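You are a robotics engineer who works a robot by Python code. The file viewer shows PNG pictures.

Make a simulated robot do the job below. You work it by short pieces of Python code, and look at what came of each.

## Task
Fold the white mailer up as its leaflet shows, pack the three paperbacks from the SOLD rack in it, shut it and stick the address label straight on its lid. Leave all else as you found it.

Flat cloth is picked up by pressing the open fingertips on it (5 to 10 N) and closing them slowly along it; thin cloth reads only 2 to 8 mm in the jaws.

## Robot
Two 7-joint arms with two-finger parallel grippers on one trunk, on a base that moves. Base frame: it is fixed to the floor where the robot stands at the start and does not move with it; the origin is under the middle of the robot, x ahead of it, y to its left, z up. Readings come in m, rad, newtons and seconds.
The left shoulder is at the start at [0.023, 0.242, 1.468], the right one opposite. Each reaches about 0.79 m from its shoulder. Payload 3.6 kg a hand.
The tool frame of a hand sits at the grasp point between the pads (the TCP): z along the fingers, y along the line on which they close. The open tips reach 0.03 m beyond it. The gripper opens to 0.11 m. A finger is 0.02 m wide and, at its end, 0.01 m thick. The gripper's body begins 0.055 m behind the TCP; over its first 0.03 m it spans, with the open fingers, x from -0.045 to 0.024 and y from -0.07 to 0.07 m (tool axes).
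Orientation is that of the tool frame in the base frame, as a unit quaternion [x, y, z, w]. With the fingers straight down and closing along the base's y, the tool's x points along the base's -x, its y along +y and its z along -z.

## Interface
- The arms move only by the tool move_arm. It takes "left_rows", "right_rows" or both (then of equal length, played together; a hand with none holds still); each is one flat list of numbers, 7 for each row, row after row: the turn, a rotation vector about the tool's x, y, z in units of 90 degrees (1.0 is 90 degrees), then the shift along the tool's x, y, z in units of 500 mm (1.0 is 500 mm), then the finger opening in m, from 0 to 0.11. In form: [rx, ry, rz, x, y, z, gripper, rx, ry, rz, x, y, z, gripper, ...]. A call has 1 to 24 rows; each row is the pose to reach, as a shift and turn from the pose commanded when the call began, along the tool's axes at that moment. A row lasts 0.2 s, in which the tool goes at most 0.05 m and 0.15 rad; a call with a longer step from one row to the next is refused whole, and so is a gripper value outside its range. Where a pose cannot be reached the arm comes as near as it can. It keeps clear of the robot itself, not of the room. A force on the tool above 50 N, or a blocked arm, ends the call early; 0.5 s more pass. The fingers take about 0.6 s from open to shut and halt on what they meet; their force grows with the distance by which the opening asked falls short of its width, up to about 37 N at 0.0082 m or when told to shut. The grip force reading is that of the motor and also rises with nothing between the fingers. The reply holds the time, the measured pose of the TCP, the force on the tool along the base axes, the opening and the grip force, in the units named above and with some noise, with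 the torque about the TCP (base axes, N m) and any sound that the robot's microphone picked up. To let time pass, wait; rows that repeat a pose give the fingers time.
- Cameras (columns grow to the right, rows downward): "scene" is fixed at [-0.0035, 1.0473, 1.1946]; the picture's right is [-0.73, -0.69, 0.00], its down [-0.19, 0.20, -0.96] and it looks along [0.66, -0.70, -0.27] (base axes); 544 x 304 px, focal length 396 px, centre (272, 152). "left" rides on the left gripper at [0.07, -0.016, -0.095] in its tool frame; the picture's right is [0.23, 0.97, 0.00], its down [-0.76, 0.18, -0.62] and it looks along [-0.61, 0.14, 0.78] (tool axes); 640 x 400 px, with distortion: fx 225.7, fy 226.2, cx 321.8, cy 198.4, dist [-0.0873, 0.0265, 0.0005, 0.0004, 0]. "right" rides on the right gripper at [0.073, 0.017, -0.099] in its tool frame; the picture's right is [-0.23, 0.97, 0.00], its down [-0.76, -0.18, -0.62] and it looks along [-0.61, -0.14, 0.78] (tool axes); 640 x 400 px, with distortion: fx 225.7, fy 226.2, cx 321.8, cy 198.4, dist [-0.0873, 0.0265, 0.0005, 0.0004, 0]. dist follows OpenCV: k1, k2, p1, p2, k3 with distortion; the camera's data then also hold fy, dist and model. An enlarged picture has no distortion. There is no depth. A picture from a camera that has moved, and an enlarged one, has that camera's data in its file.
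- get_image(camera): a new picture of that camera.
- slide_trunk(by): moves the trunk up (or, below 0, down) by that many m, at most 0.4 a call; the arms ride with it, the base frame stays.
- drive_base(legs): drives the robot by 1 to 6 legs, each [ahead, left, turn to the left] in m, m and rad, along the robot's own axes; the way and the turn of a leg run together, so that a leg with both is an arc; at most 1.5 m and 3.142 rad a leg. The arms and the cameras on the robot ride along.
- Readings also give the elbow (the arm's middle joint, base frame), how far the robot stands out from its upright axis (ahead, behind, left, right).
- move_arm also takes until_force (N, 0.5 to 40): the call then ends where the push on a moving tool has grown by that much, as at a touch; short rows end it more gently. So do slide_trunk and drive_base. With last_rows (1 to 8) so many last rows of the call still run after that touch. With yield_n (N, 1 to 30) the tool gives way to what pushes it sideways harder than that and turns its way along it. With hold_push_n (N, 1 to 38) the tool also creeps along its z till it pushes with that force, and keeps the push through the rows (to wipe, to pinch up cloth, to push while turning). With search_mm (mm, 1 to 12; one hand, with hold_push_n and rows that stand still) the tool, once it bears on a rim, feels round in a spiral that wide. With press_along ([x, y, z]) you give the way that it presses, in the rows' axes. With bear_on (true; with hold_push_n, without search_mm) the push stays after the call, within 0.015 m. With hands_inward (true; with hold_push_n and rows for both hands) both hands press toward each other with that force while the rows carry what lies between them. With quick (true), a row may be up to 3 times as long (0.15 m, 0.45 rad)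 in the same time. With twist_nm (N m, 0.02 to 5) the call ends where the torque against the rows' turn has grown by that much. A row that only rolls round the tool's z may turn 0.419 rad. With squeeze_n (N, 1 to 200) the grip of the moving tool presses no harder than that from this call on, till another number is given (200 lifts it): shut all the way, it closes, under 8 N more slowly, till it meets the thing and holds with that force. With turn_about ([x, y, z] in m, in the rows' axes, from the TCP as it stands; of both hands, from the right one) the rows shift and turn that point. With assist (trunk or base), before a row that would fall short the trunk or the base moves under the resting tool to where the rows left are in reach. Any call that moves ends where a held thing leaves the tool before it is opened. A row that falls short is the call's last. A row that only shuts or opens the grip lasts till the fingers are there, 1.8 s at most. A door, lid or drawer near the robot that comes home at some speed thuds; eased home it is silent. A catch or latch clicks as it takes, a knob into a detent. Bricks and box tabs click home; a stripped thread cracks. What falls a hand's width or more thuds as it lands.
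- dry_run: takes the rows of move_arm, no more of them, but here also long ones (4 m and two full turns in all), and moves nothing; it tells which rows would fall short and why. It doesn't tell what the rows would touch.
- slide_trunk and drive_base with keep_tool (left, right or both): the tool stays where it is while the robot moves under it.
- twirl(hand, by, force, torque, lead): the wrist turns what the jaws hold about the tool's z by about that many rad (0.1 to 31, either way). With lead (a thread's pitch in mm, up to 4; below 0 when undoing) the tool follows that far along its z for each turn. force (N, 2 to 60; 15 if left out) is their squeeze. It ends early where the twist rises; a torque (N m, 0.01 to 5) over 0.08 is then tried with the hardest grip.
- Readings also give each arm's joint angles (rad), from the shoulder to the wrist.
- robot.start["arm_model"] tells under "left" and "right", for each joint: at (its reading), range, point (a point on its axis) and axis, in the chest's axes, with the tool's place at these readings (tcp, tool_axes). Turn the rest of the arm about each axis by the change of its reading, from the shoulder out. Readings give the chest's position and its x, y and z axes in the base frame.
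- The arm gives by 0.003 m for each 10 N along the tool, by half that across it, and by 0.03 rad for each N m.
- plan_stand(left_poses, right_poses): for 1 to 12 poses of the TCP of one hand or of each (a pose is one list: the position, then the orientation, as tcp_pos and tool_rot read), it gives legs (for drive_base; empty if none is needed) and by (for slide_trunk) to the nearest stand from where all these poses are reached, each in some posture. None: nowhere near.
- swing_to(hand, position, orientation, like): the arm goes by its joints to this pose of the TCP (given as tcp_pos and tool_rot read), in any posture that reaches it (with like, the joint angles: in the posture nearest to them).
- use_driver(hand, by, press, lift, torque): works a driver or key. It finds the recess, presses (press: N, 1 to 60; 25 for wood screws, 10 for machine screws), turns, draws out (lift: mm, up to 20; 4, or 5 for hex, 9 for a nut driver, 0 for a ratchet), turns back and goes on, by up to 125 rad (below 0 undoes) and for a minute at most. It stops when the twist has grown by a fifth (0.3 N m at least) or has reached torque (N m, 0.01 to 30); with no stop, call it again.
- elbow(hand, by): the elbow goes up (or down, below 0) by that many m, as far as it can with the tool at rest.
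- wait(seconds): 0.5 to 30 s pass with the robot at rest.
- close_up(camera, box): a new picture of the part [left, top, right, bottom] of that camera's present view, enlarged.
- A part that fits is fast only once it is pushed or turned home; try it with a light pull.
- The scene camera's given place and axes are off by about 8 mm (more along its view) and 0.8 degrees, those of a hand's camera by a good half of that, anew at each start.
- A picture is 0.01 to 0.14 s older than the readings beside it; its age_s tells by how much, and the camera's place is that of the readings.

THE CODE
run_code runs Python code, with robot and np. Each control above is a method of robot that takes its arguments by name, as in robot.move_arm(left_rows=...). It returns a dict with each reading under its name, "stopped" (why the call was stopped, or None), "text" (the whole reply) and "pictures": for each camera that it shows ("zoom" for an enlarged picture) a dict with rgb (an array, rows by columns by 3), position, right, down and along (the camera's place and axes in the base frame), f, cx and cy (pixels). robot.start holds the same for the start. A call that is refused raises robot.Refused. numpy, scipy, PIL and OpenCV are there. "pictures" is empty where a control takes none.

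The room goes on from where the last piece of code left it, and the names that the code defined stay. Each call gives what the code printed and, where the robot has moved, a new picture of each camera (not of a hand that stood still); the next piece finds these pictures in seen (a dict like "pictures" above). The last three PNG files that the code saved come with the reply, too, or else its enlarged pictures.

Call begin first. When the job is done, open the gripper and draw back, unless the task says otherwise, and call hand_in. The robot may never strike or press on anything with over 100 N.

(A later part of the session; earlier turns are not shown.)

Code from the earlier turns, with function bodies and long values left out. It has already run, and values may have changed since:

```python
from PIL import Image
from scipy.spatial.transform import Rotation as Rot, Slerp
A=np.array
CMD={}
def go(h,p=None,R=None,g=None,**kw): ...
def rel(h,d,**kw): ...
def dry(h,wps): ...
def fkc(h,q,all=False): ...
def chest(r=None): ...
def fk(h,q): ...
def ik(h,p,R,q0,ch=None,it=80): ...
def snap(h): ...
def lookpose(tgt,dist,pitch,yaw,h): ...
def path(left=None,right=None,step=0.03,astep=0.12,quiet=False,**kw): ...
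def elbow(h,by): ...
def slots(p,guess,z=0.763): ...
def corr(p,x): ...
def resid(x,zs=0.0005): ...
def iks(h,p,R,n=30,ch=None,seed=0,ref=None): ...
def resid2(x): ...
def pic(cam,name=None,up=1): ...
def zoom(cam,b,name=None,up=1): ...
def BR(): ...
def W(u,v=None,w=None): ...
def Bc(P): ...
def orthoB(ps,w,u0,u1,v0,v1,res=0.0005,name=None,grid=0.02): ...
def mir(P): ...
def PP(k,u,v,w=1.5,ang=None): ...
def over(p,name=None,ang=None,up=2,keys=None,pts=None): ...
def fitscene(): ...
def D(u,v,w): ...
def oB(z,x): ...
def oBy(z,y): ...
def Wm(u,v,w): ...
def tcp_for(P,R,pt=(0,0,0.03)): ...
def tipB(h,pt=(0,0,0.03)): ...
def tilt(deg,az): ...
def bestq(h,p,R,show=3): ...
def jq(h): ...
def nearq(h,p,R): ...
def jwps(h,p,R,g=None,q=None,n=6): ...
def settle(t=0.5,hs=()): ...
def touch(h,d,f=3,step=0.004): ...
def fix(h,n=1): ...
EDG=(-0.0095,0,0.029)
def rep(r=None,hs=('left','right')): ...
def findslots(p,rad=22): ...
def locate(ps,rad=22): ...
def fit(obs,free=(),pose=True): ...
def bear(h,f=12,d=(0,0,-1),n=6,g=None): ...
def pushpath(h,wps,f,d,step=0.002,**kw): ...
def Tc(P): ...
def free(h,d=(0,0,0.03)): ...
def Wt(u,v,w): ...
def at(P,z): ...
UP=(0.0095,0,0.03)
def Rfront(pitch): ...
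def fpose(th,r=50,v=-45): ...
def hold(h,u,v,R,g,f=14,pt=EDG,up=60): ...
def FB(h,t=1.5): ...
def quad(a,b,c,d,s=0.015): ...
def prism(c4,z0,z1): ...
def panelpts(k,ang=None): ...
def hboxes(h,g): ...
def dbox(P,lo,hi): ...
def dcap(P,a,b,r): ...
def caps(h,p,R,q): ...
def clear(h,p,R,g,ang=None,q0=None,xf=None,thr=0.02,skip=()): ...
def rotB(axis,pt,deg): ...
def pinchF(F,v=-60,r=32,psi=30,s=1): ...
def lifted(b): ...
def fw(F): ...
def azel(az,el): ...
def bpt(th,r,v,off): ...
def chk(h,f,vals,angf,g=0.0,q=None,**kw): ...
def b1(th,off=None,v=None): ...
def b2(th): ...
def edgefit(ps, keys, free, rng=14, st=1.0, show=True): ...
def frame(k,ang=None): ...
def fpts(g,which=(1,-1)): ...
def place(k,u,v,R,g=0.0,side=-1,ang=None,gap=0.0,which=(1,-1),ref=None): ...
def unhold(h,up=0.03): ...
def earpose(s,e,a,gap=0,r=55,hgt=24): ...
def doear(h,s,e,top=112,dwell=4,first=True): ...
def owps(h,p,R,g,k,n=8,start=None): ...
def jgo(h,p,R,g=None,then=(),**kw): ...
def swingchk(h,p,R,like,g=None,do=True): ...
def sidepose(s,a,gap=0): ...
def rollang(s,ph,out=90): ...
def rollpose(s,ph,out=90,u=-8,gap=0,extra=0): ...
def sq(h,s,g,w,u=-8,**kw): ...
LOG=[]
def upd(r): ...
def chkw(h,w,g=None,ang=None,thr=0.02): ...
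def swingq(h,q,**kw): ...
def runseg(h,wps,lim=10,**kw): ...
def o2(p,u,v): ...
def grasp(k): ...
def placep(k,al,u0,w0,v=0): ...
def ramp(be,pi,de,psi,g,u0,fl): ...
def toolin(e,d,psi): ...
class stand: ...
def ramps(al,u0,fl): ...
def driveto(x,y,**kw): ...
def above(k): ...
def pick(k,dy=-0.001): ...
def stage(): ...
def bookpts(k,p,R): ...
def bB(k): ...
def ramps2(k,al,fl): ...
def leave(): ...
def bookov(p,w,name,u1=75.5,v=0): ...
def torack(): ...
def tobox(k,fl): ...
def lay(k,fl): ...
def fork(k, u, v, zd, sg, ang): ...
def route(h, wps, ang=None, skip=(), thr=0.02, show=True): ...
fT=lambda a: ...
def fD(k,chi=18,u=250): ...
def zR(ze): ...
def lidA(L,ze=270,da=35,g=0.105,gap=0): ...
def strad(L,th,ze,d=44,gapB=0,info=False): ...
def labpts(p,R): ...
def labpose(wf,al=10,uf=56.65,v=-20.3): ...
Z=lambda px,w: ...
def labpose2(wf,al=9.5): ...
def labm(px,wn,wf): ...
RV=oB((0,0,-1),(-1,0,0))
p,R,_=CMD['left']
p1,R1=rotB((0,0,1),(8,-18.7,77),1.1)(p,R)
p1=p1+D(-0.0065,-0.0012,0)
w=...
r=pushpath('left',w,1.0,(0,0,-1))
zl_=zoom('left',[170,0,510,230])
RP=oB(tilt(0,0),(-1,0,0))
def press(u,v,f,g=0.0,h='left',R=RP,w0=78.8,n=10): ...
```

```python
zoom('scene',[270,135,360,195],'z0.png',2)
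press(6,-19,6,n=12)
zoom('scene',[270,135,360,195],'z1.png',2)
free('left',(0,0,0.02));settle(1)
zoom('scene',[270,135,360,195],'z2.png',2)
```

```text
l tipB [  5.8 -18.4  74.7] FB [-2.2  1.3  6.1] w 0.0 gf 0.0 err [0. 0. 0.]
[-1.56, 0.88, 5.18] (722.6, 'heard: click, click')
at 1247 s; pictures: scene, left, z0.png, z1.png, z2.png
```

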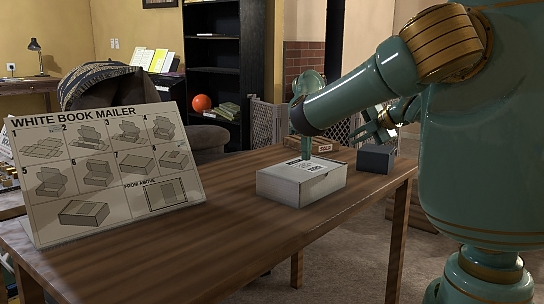

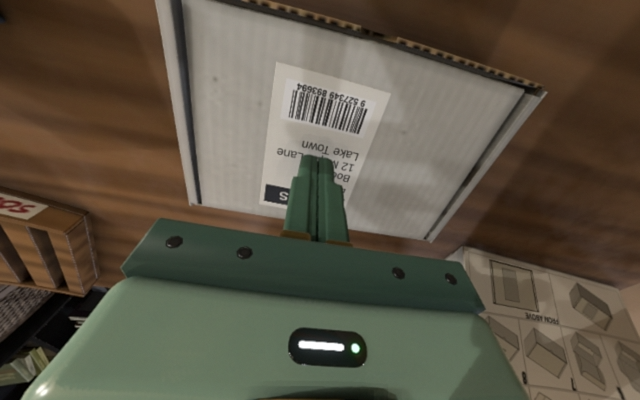

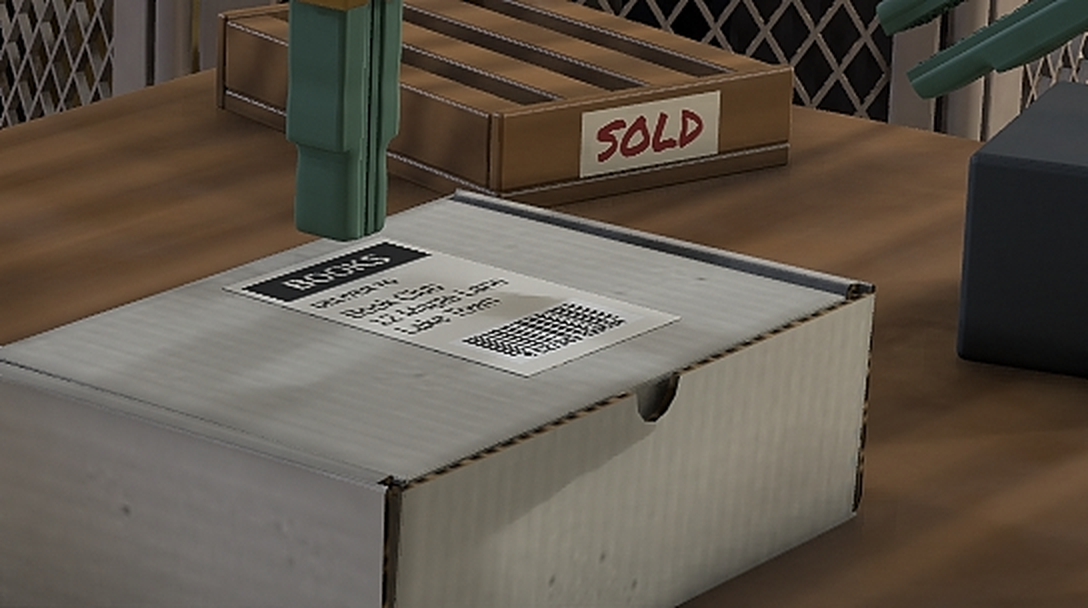

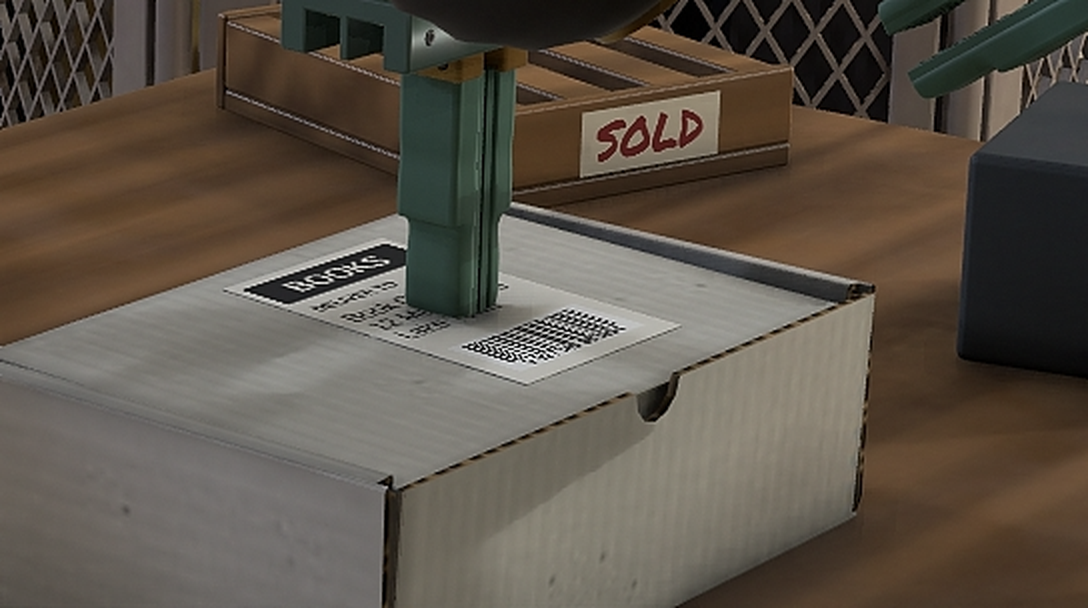

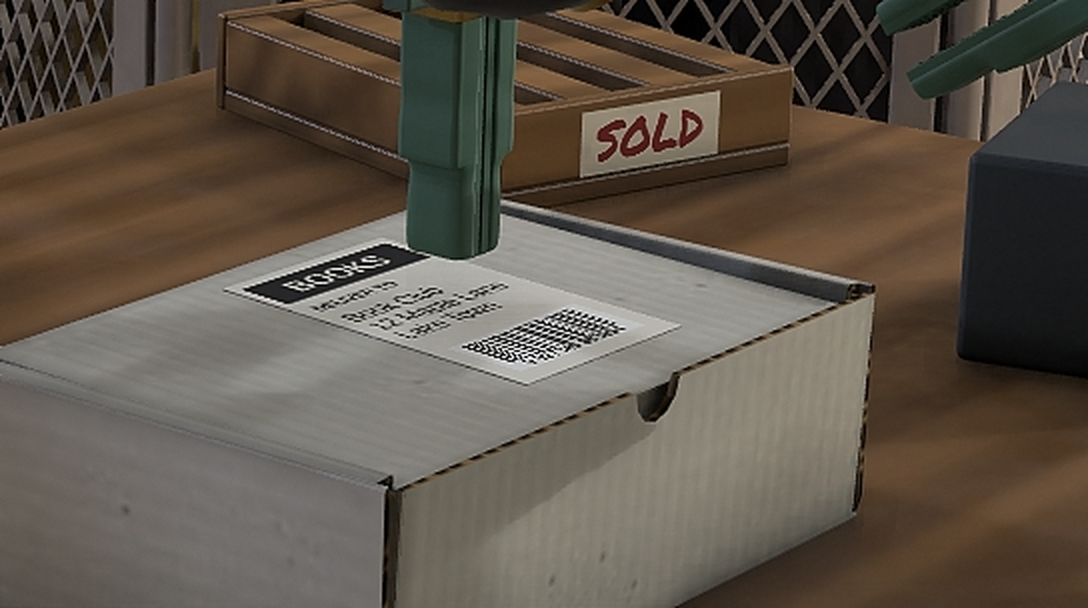

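```python
for u,v,w0 in ((-37,7,75),(-38,-42,75),(49,-45,78),(50,5,78)):
    press(u,v,5,w0=w0,n=9);free('left',(0,0,0.015))
settle(0.5);zoom('scene',[270,135,360,195],'z2.png',2)
```

```text
l tipB [-39.1   7.1  72.8] FB [ 0.2 -0.2  5.6] w 0.0 gf 0.1 err [0. 0. 0.]
[0.33, -0.52, 4.01] (722.6, 'heard: click, click')
l tipB [-35.9 -42.5  73.7] FB [-1.8  1.4  4.8] w 0.0 gf 0.1 err [0. 0. 0.]
[-0.69, 0.69, 3.9] (722.6, 'heard: click, click')
l tipB [ 48.8 -46.2  76.1] FB [-0.6 -0.5  5.7] w 0.0 gf 0.0 err [0. 0. 0.]
[-0.22, -0.14, 3.76] (722.6, 'heard: click, click')
l tipB [48.9  5.  75.7] FB [0.8 0.6 5.5] w 0.0 gf 0.1 err [0. 0. 0.]
[1.32, 0.73, 4.58] (722.6, 'heard: click, click')
at 1271 s; pictures: scene, left, z2.png
```

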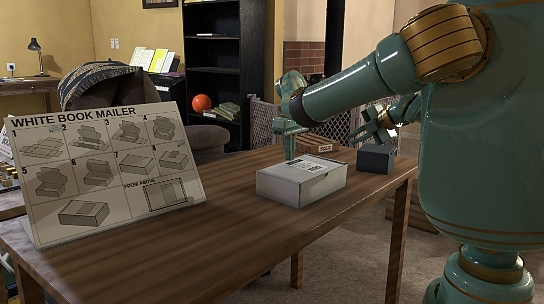

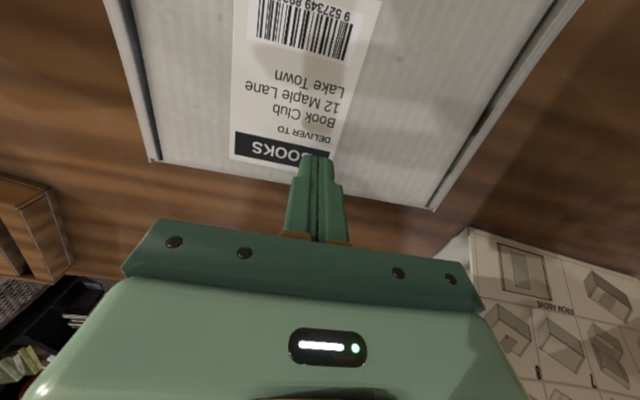

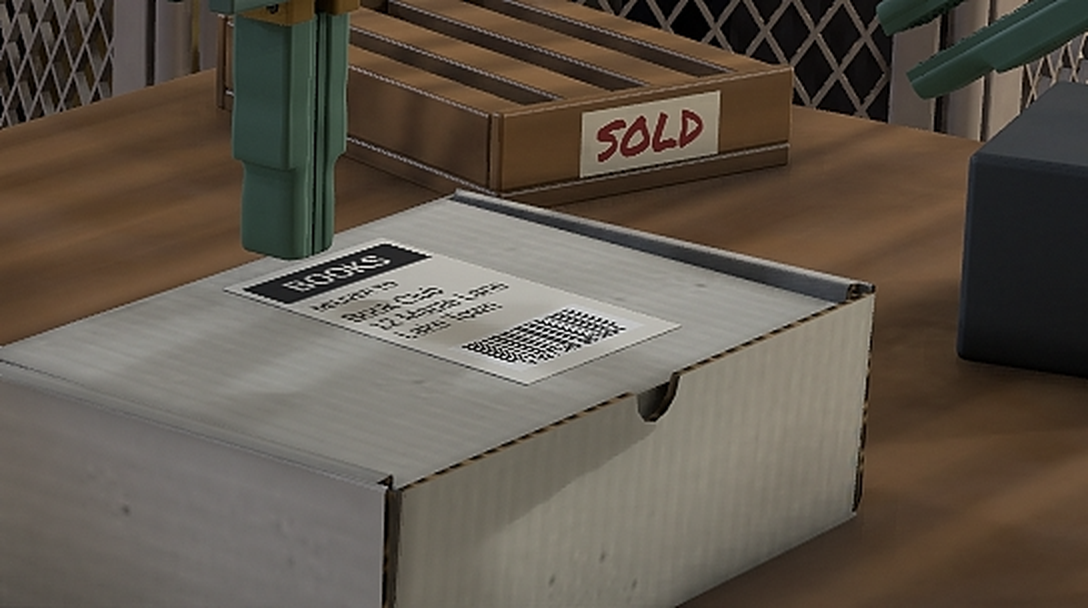

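```python
def topview(name):
    wL,bad=route('left',[(tcp_for(Wm(-15,5,215),RV),RV,0.11)],show=False);assert not bad
    path(left=wL,step=0.04,astep=0.14,quiet=True);settle(0.8)
    z=zoom('left',[190,0,460,200]);orthoB(z,0.0750,-0.1,0.1,-0.14,0.14,res=0.00025,name=name);return z
RE=oB(tilt(12,0),(-1,0,0))   # leading (front) edge of the tips is the lowest
print(RE.apply(UP)-RE.apply(EDG))
t=dry('left',[(tcp_for(Wm(67,-20,90),RE,UP),RE),(tcp_for(Wm(67,-20,76),RE,UP),RE),(tcp_for(Wm(55,-20,76),RE,UP),RE)]);print(t);assert 'every' in t
go('left',tcp_for(Wm(68,-20,90),RE,UP),RE,0.0,quiet=True);go('left',tcp_for(Wm(68,-20,78.5),RE,UP),RE,step=0.005,quiet=True);settle(0.8)
print(tipB('left',UP),FB('left',1))
p,R,_=CMD['left'];r=pushpath('left',[(p,R,0.0)]*6,1.5,(0,0,-1));print(tipB('left',UP))
zoom('left',[230,30,410,200],'z0.png',2)
```

```text
[-0.0184 -0.0008 -0.0049]
every row is in reach
[ 69.3 -18.5  79.5] [-0.3  -0.09  0.2 ]
l tipB [ 78.7 -19.4  76.9] FB [ 0.5 -0.4  2.5] w 0.0 gf 0.0 err [0. 0. 0.]
[ 69.4 -19.5  75. ]
at 1276 s; pictures: scene, left, z0.png
```

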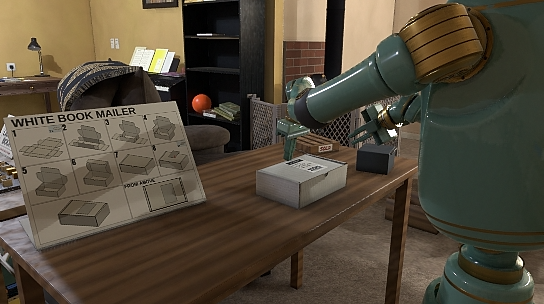

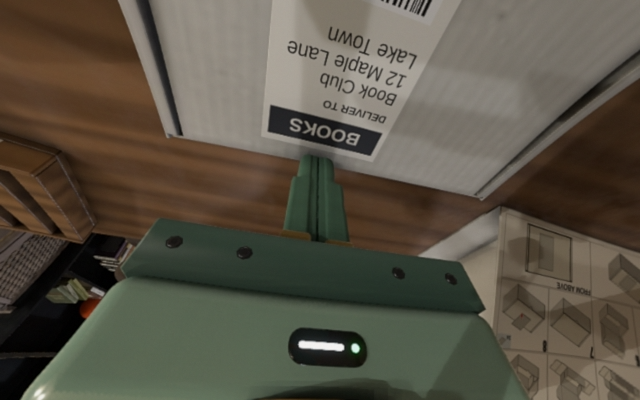

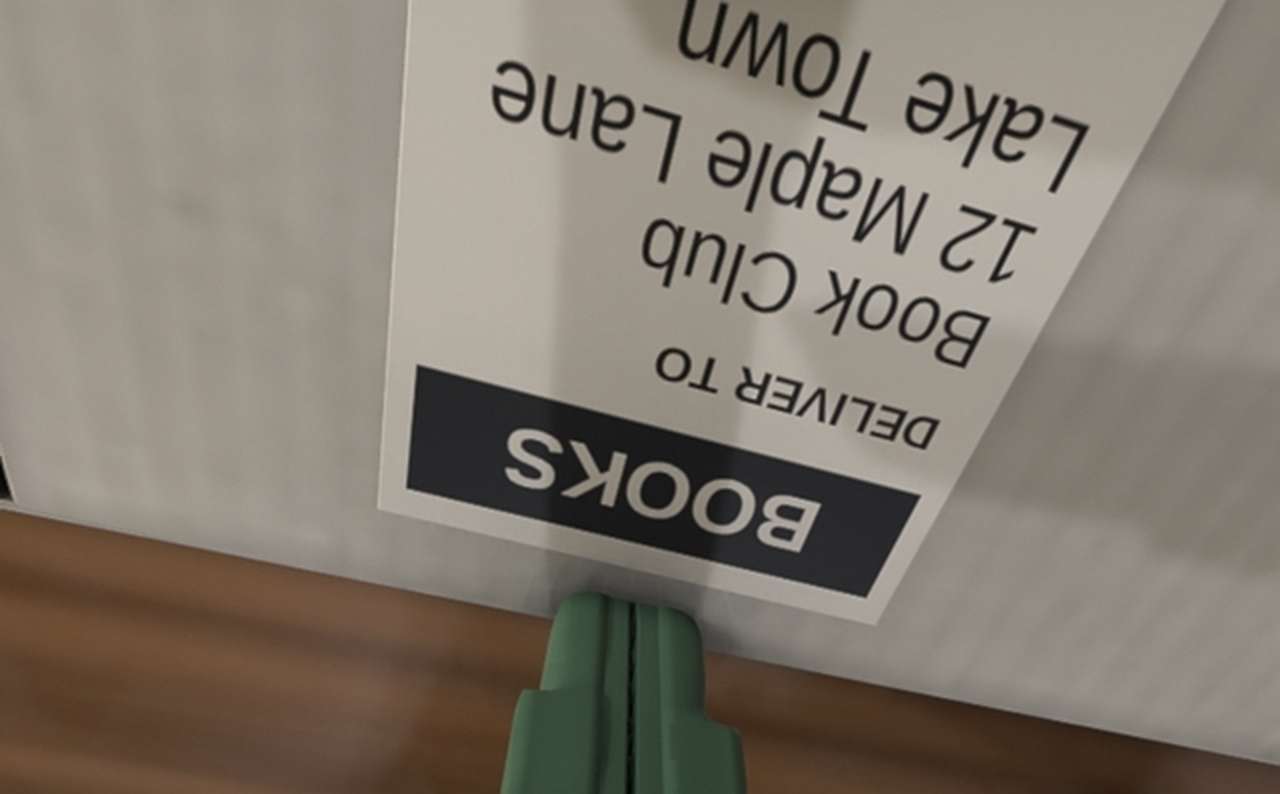

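```python
p,R,_=CMD['left']
for k in range(3):
    p,R,_=CMD['left'];r=pushpath('left',[(p+D(-0.0044,0,0),R,0.0)]*2,1.5,(0,0,-1),step=0.001);print(tipB('left',UP),r['left_mean force'] if 'left_mean force' in r else '')
zoom('left',[230,30,410,200],'z1.png',2)
free('left',(0,0,0.03));zl_=topview('z0.png');print(LOG[-1])
```

```text
l tipB [ 74.1 -19.7  78.5] FB [ 2.2 -0.1  1.4] w 0.0 gf 0.1 err [0. 0. 0.]
[ 64.8 -19.8  76.6] 
l tipB [ 69.4 -19.7  77.6] FB [2.6 0.4 2.5] w 0.0 gf 0.0 err [0. 0. 0.]
[ 60.1 -19.7  75.6] 
l tipB [ 66.6 -20.   77.6] FB [3.  0.1 1.9] w 0.0 gf 0.0 err [0. 0. 0.]
[ 57.3 -20.   75.6] 
(722.6, 'heard: click, click')
at 1284 s; pictures: scene, left, z1.png, z0.png
```

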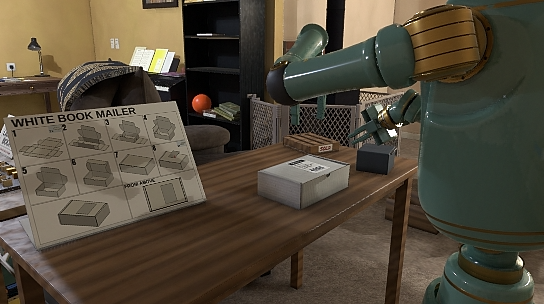

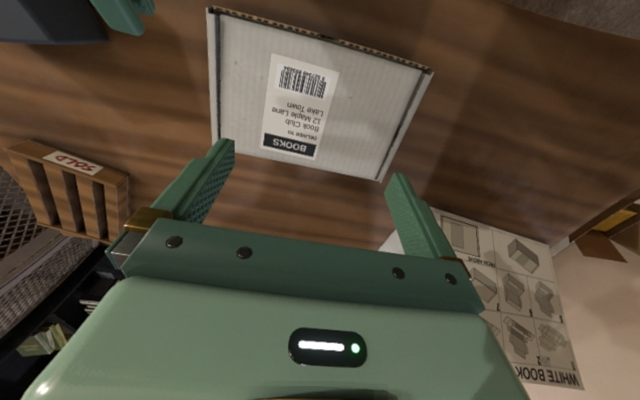

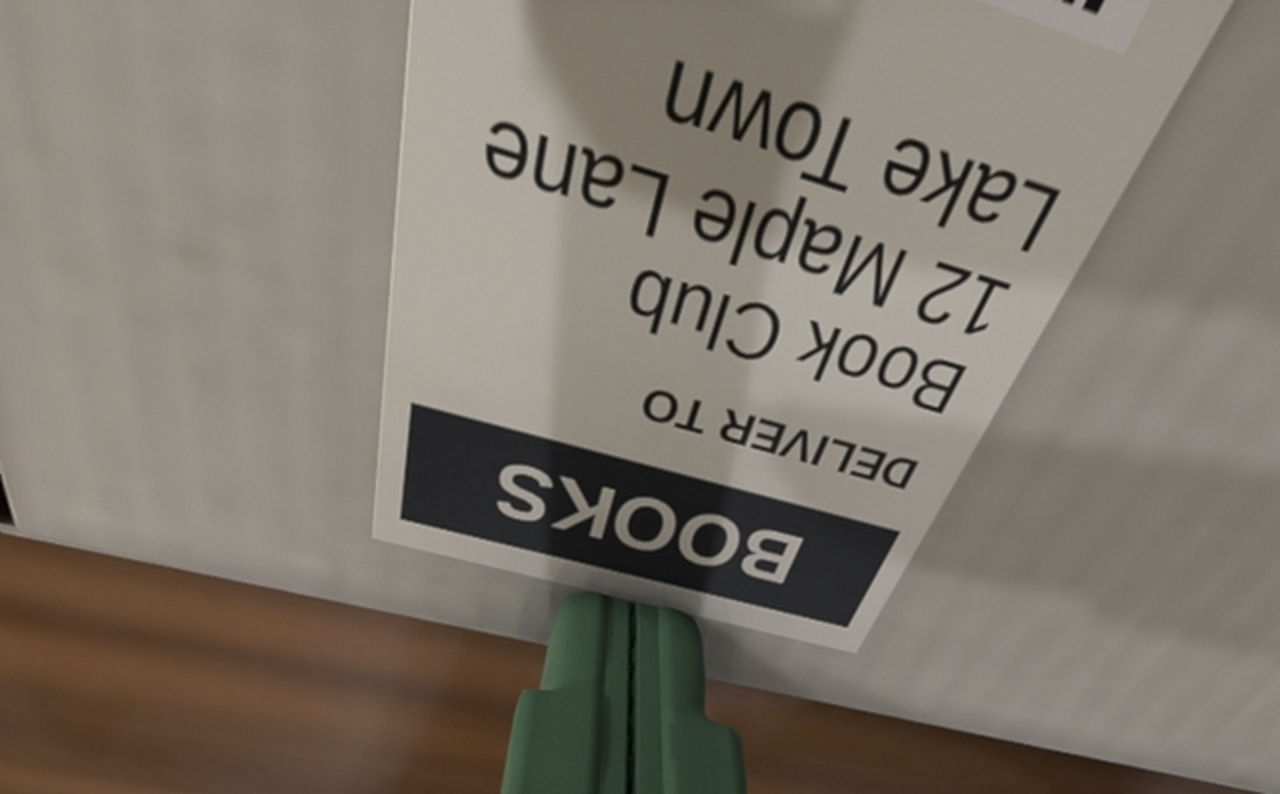

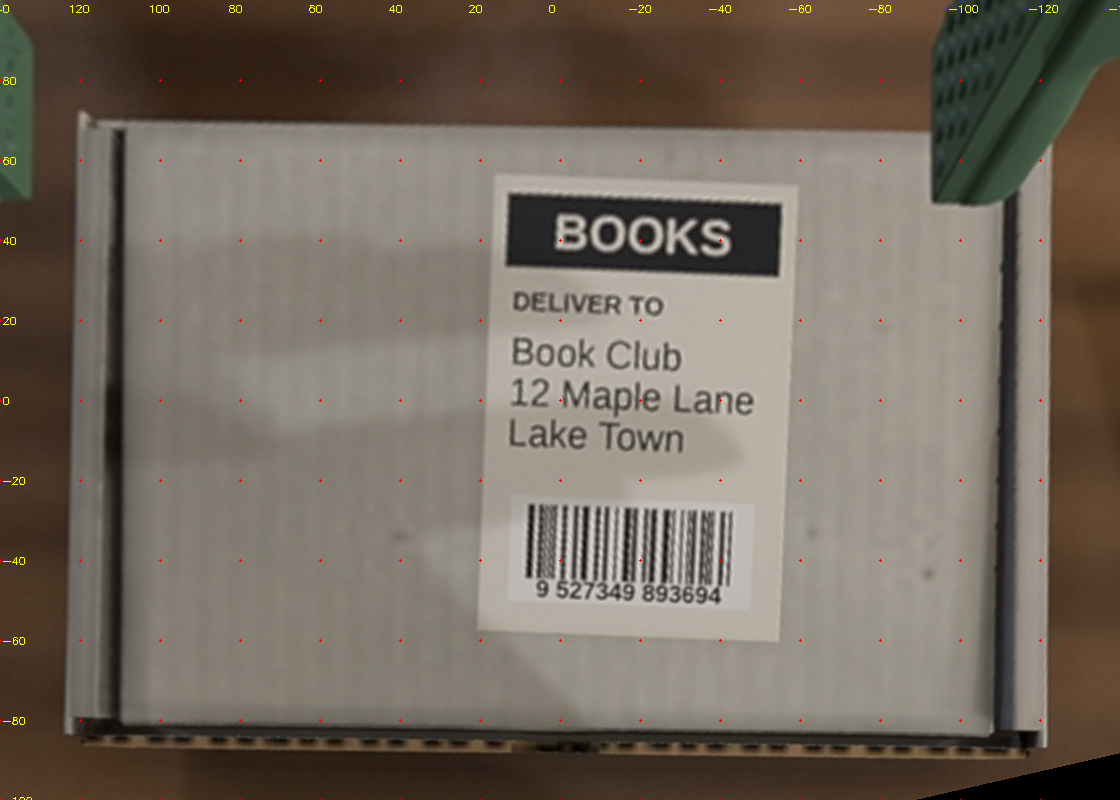

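```python
r=go('right',CMD['right'][0]+A([0.01,-0.02,0.09]),None,0.08,squeeze_n=200);assert not r['bad']
r=go('left',CMD['left'][0]+A([-0.04,0.10,0.0]),None,0.08,squeeze_n=200);assert not r['bad']
driveto(0.02,0.10);settle(10);rep()
zoom('scene',[235,115,425,225],'z0.png',2);zoom('scene',[250,140,355,215],'z1.png',2);zoom('left',[150,40,450,240],'z2.png',2);print(LOG)
```

```text
r tipB [ -60.6 -166.2  233.1] FB [-0.1  0.3  0.7] w 0.0799 gf 0.1 err [ 1.   1.8 -1.4]
l tipB [-49.5 106.7 213.6] FB [0.7 0.3 0.3] w 0.0795 gf 0.1 err [ 1.   0.1 -1.4]
stand [0.0166, 0.1011, -0.004] None
l tipB [-219.    51.1  214.2] FB [ 0.2  0.6 -0.3] w 0.0795 gf 0.0 err [ 2.1  0.5 -0.8]
r tipB [-234.2 -221.8  232. ] FB [-0.2 -0.3  0.7] w 0.0799 gf 0.0 err [ 0.2  0.9 -1. ]
[(606.8, 'heard: click, click'), (722.6, 'heard: click, click')]
at 1298 s; pictures: scene, right, left, z0.png, z1.png, z2.png
```

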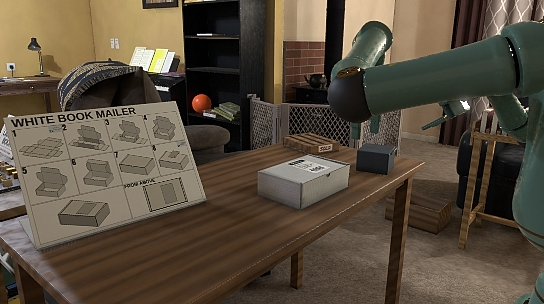

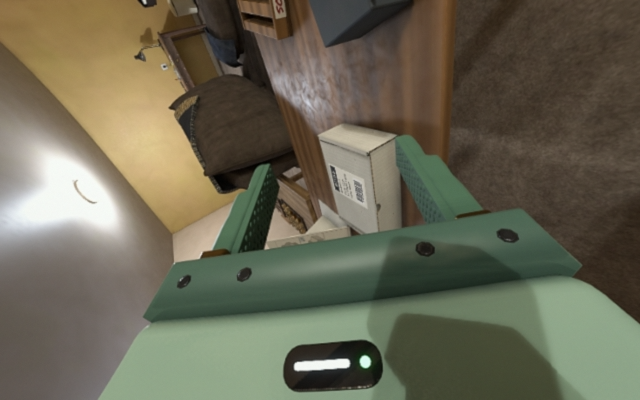

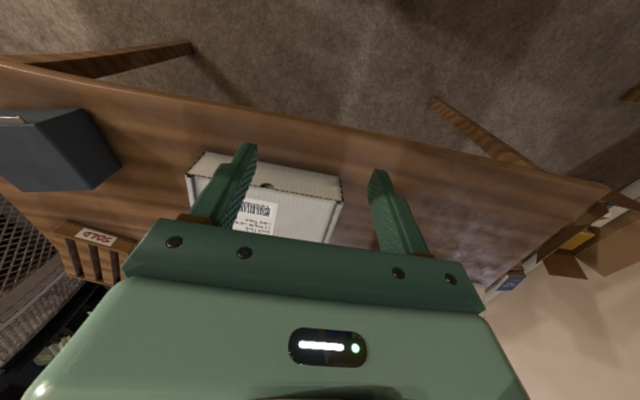

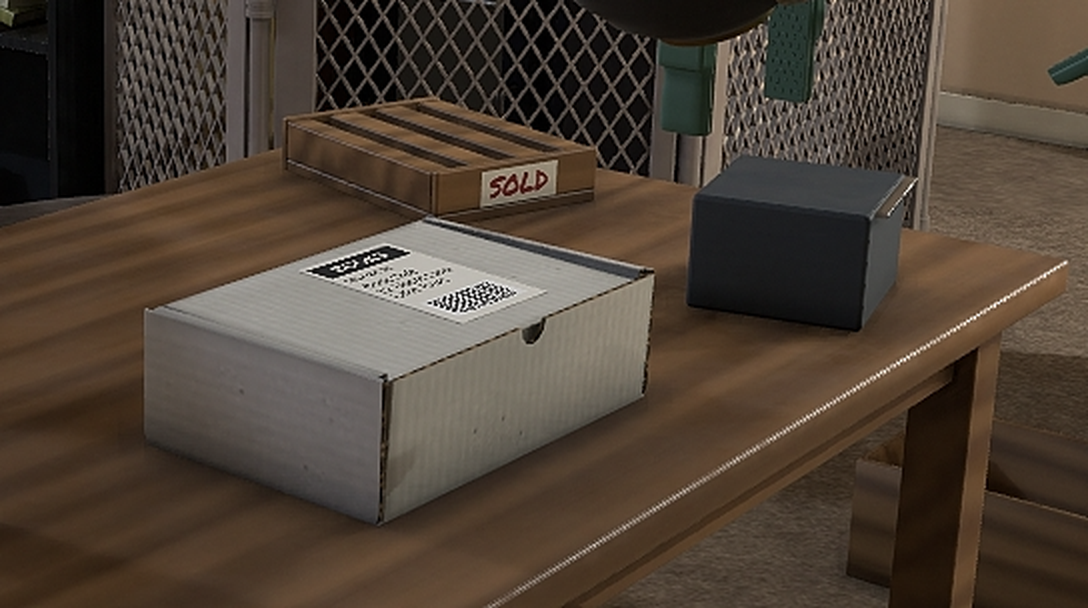

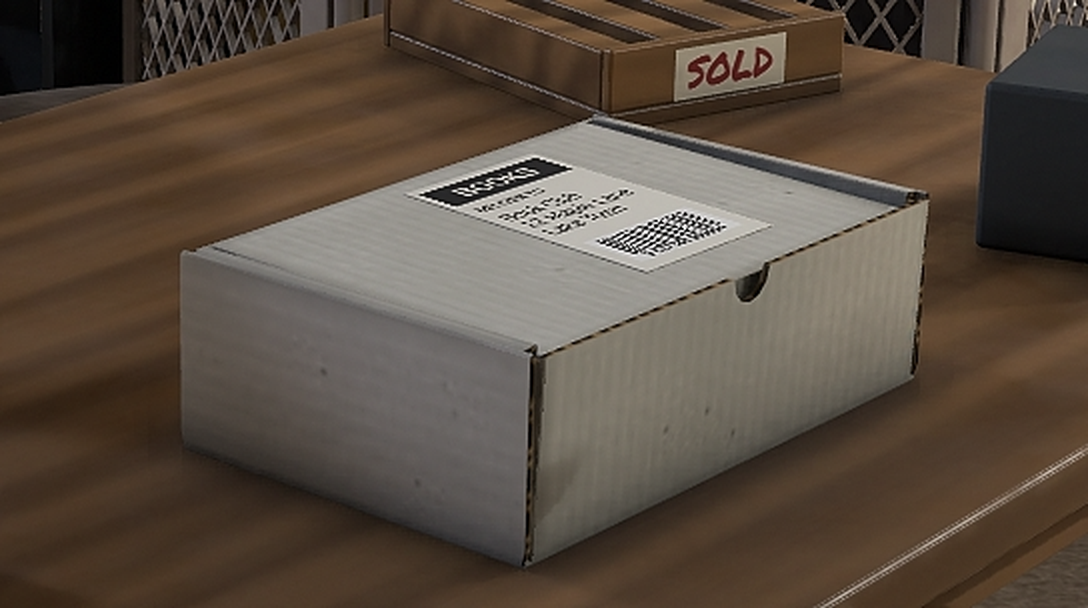

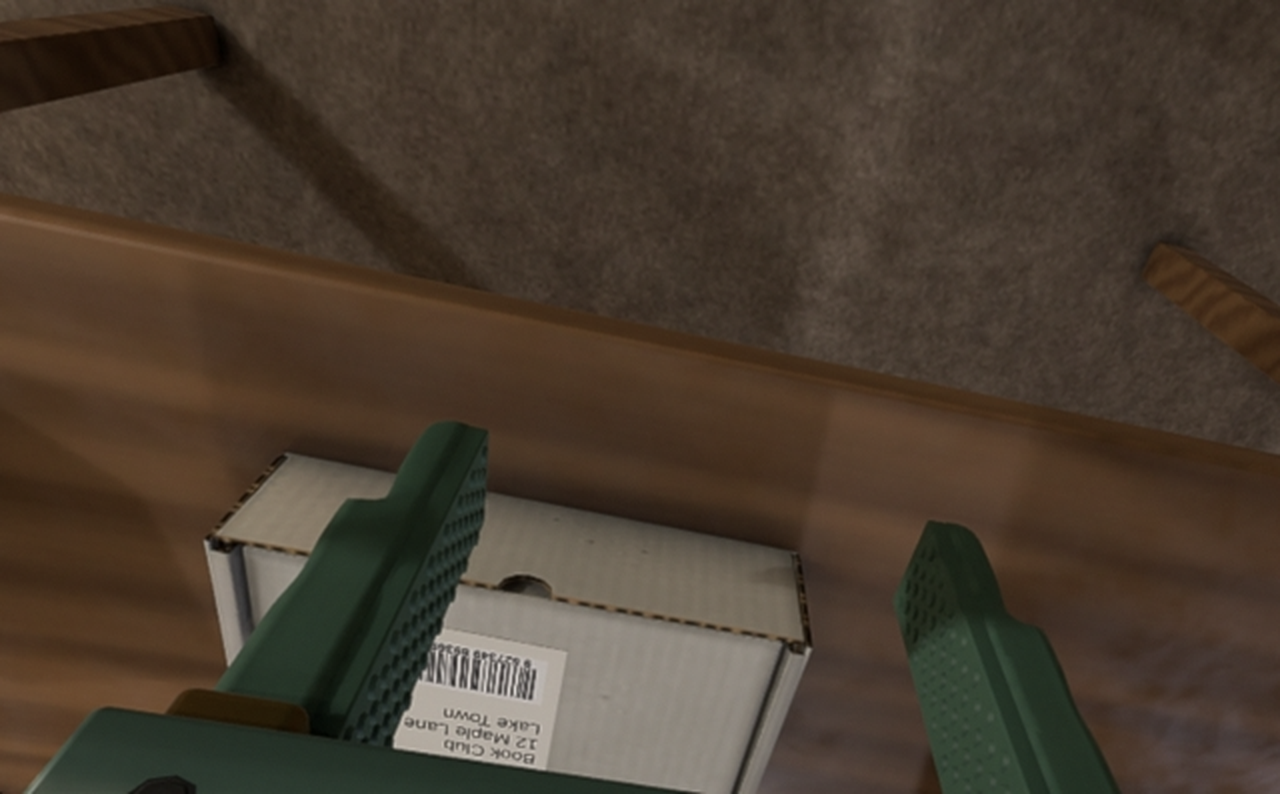

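```python
a=robot.start['pictures']['scene']['rgb'];b=robot.get_image(camera='scene')['pictures']['scene']['rgb']
im=np.vstack([a,b]);Image.fromarray(im).resize((im.shape[1]*2,im.shape[0]*2),Image.LANCZOS).save('z0.png')
```

```text
at 1298 s; pictures: z0.png
```

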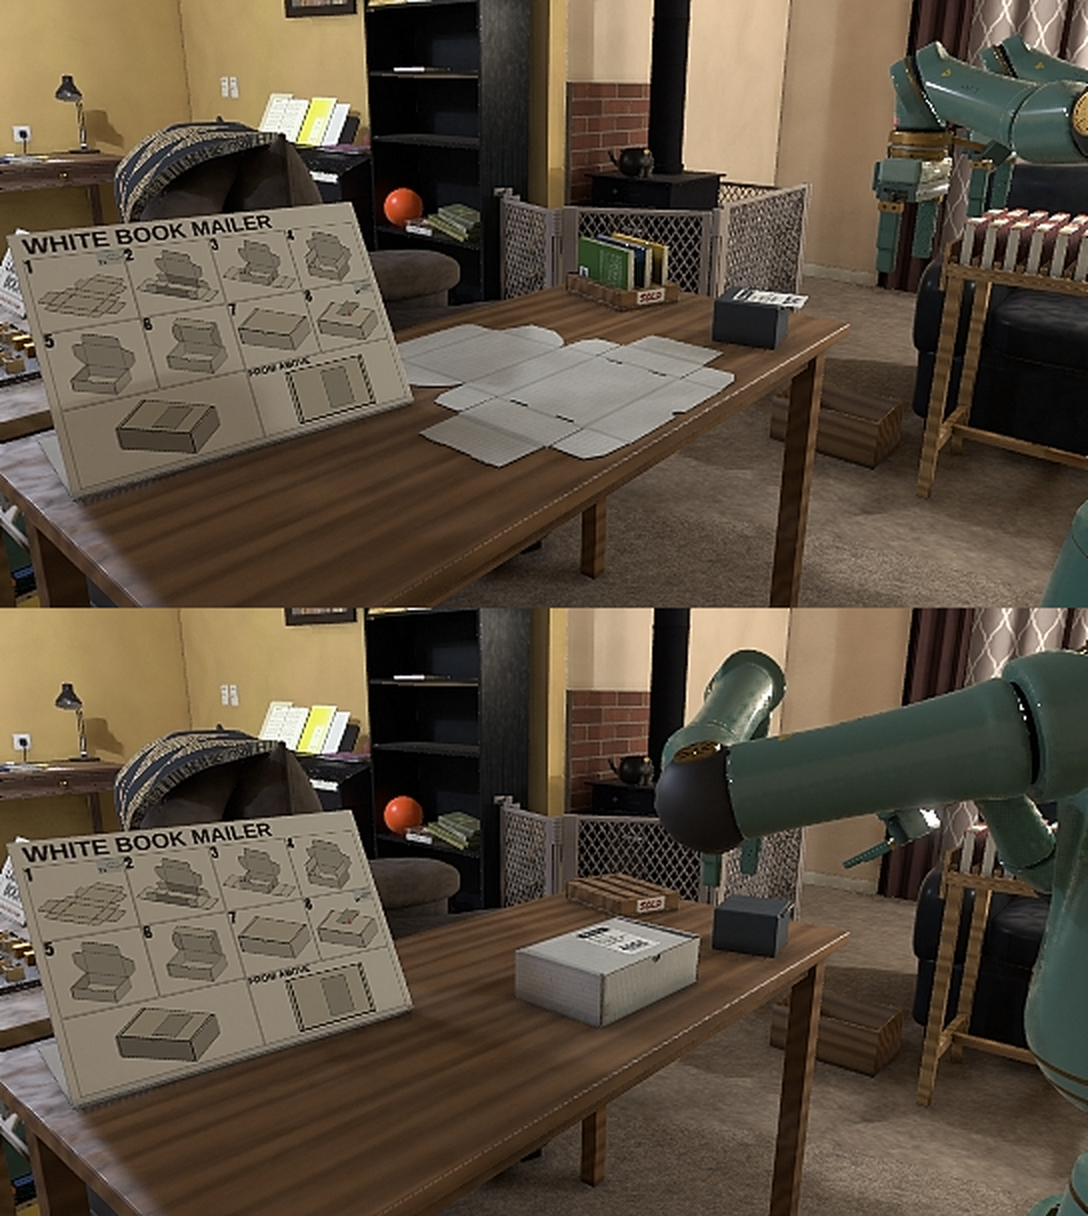

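Request:
hand_in()

```text
Handed in.
```

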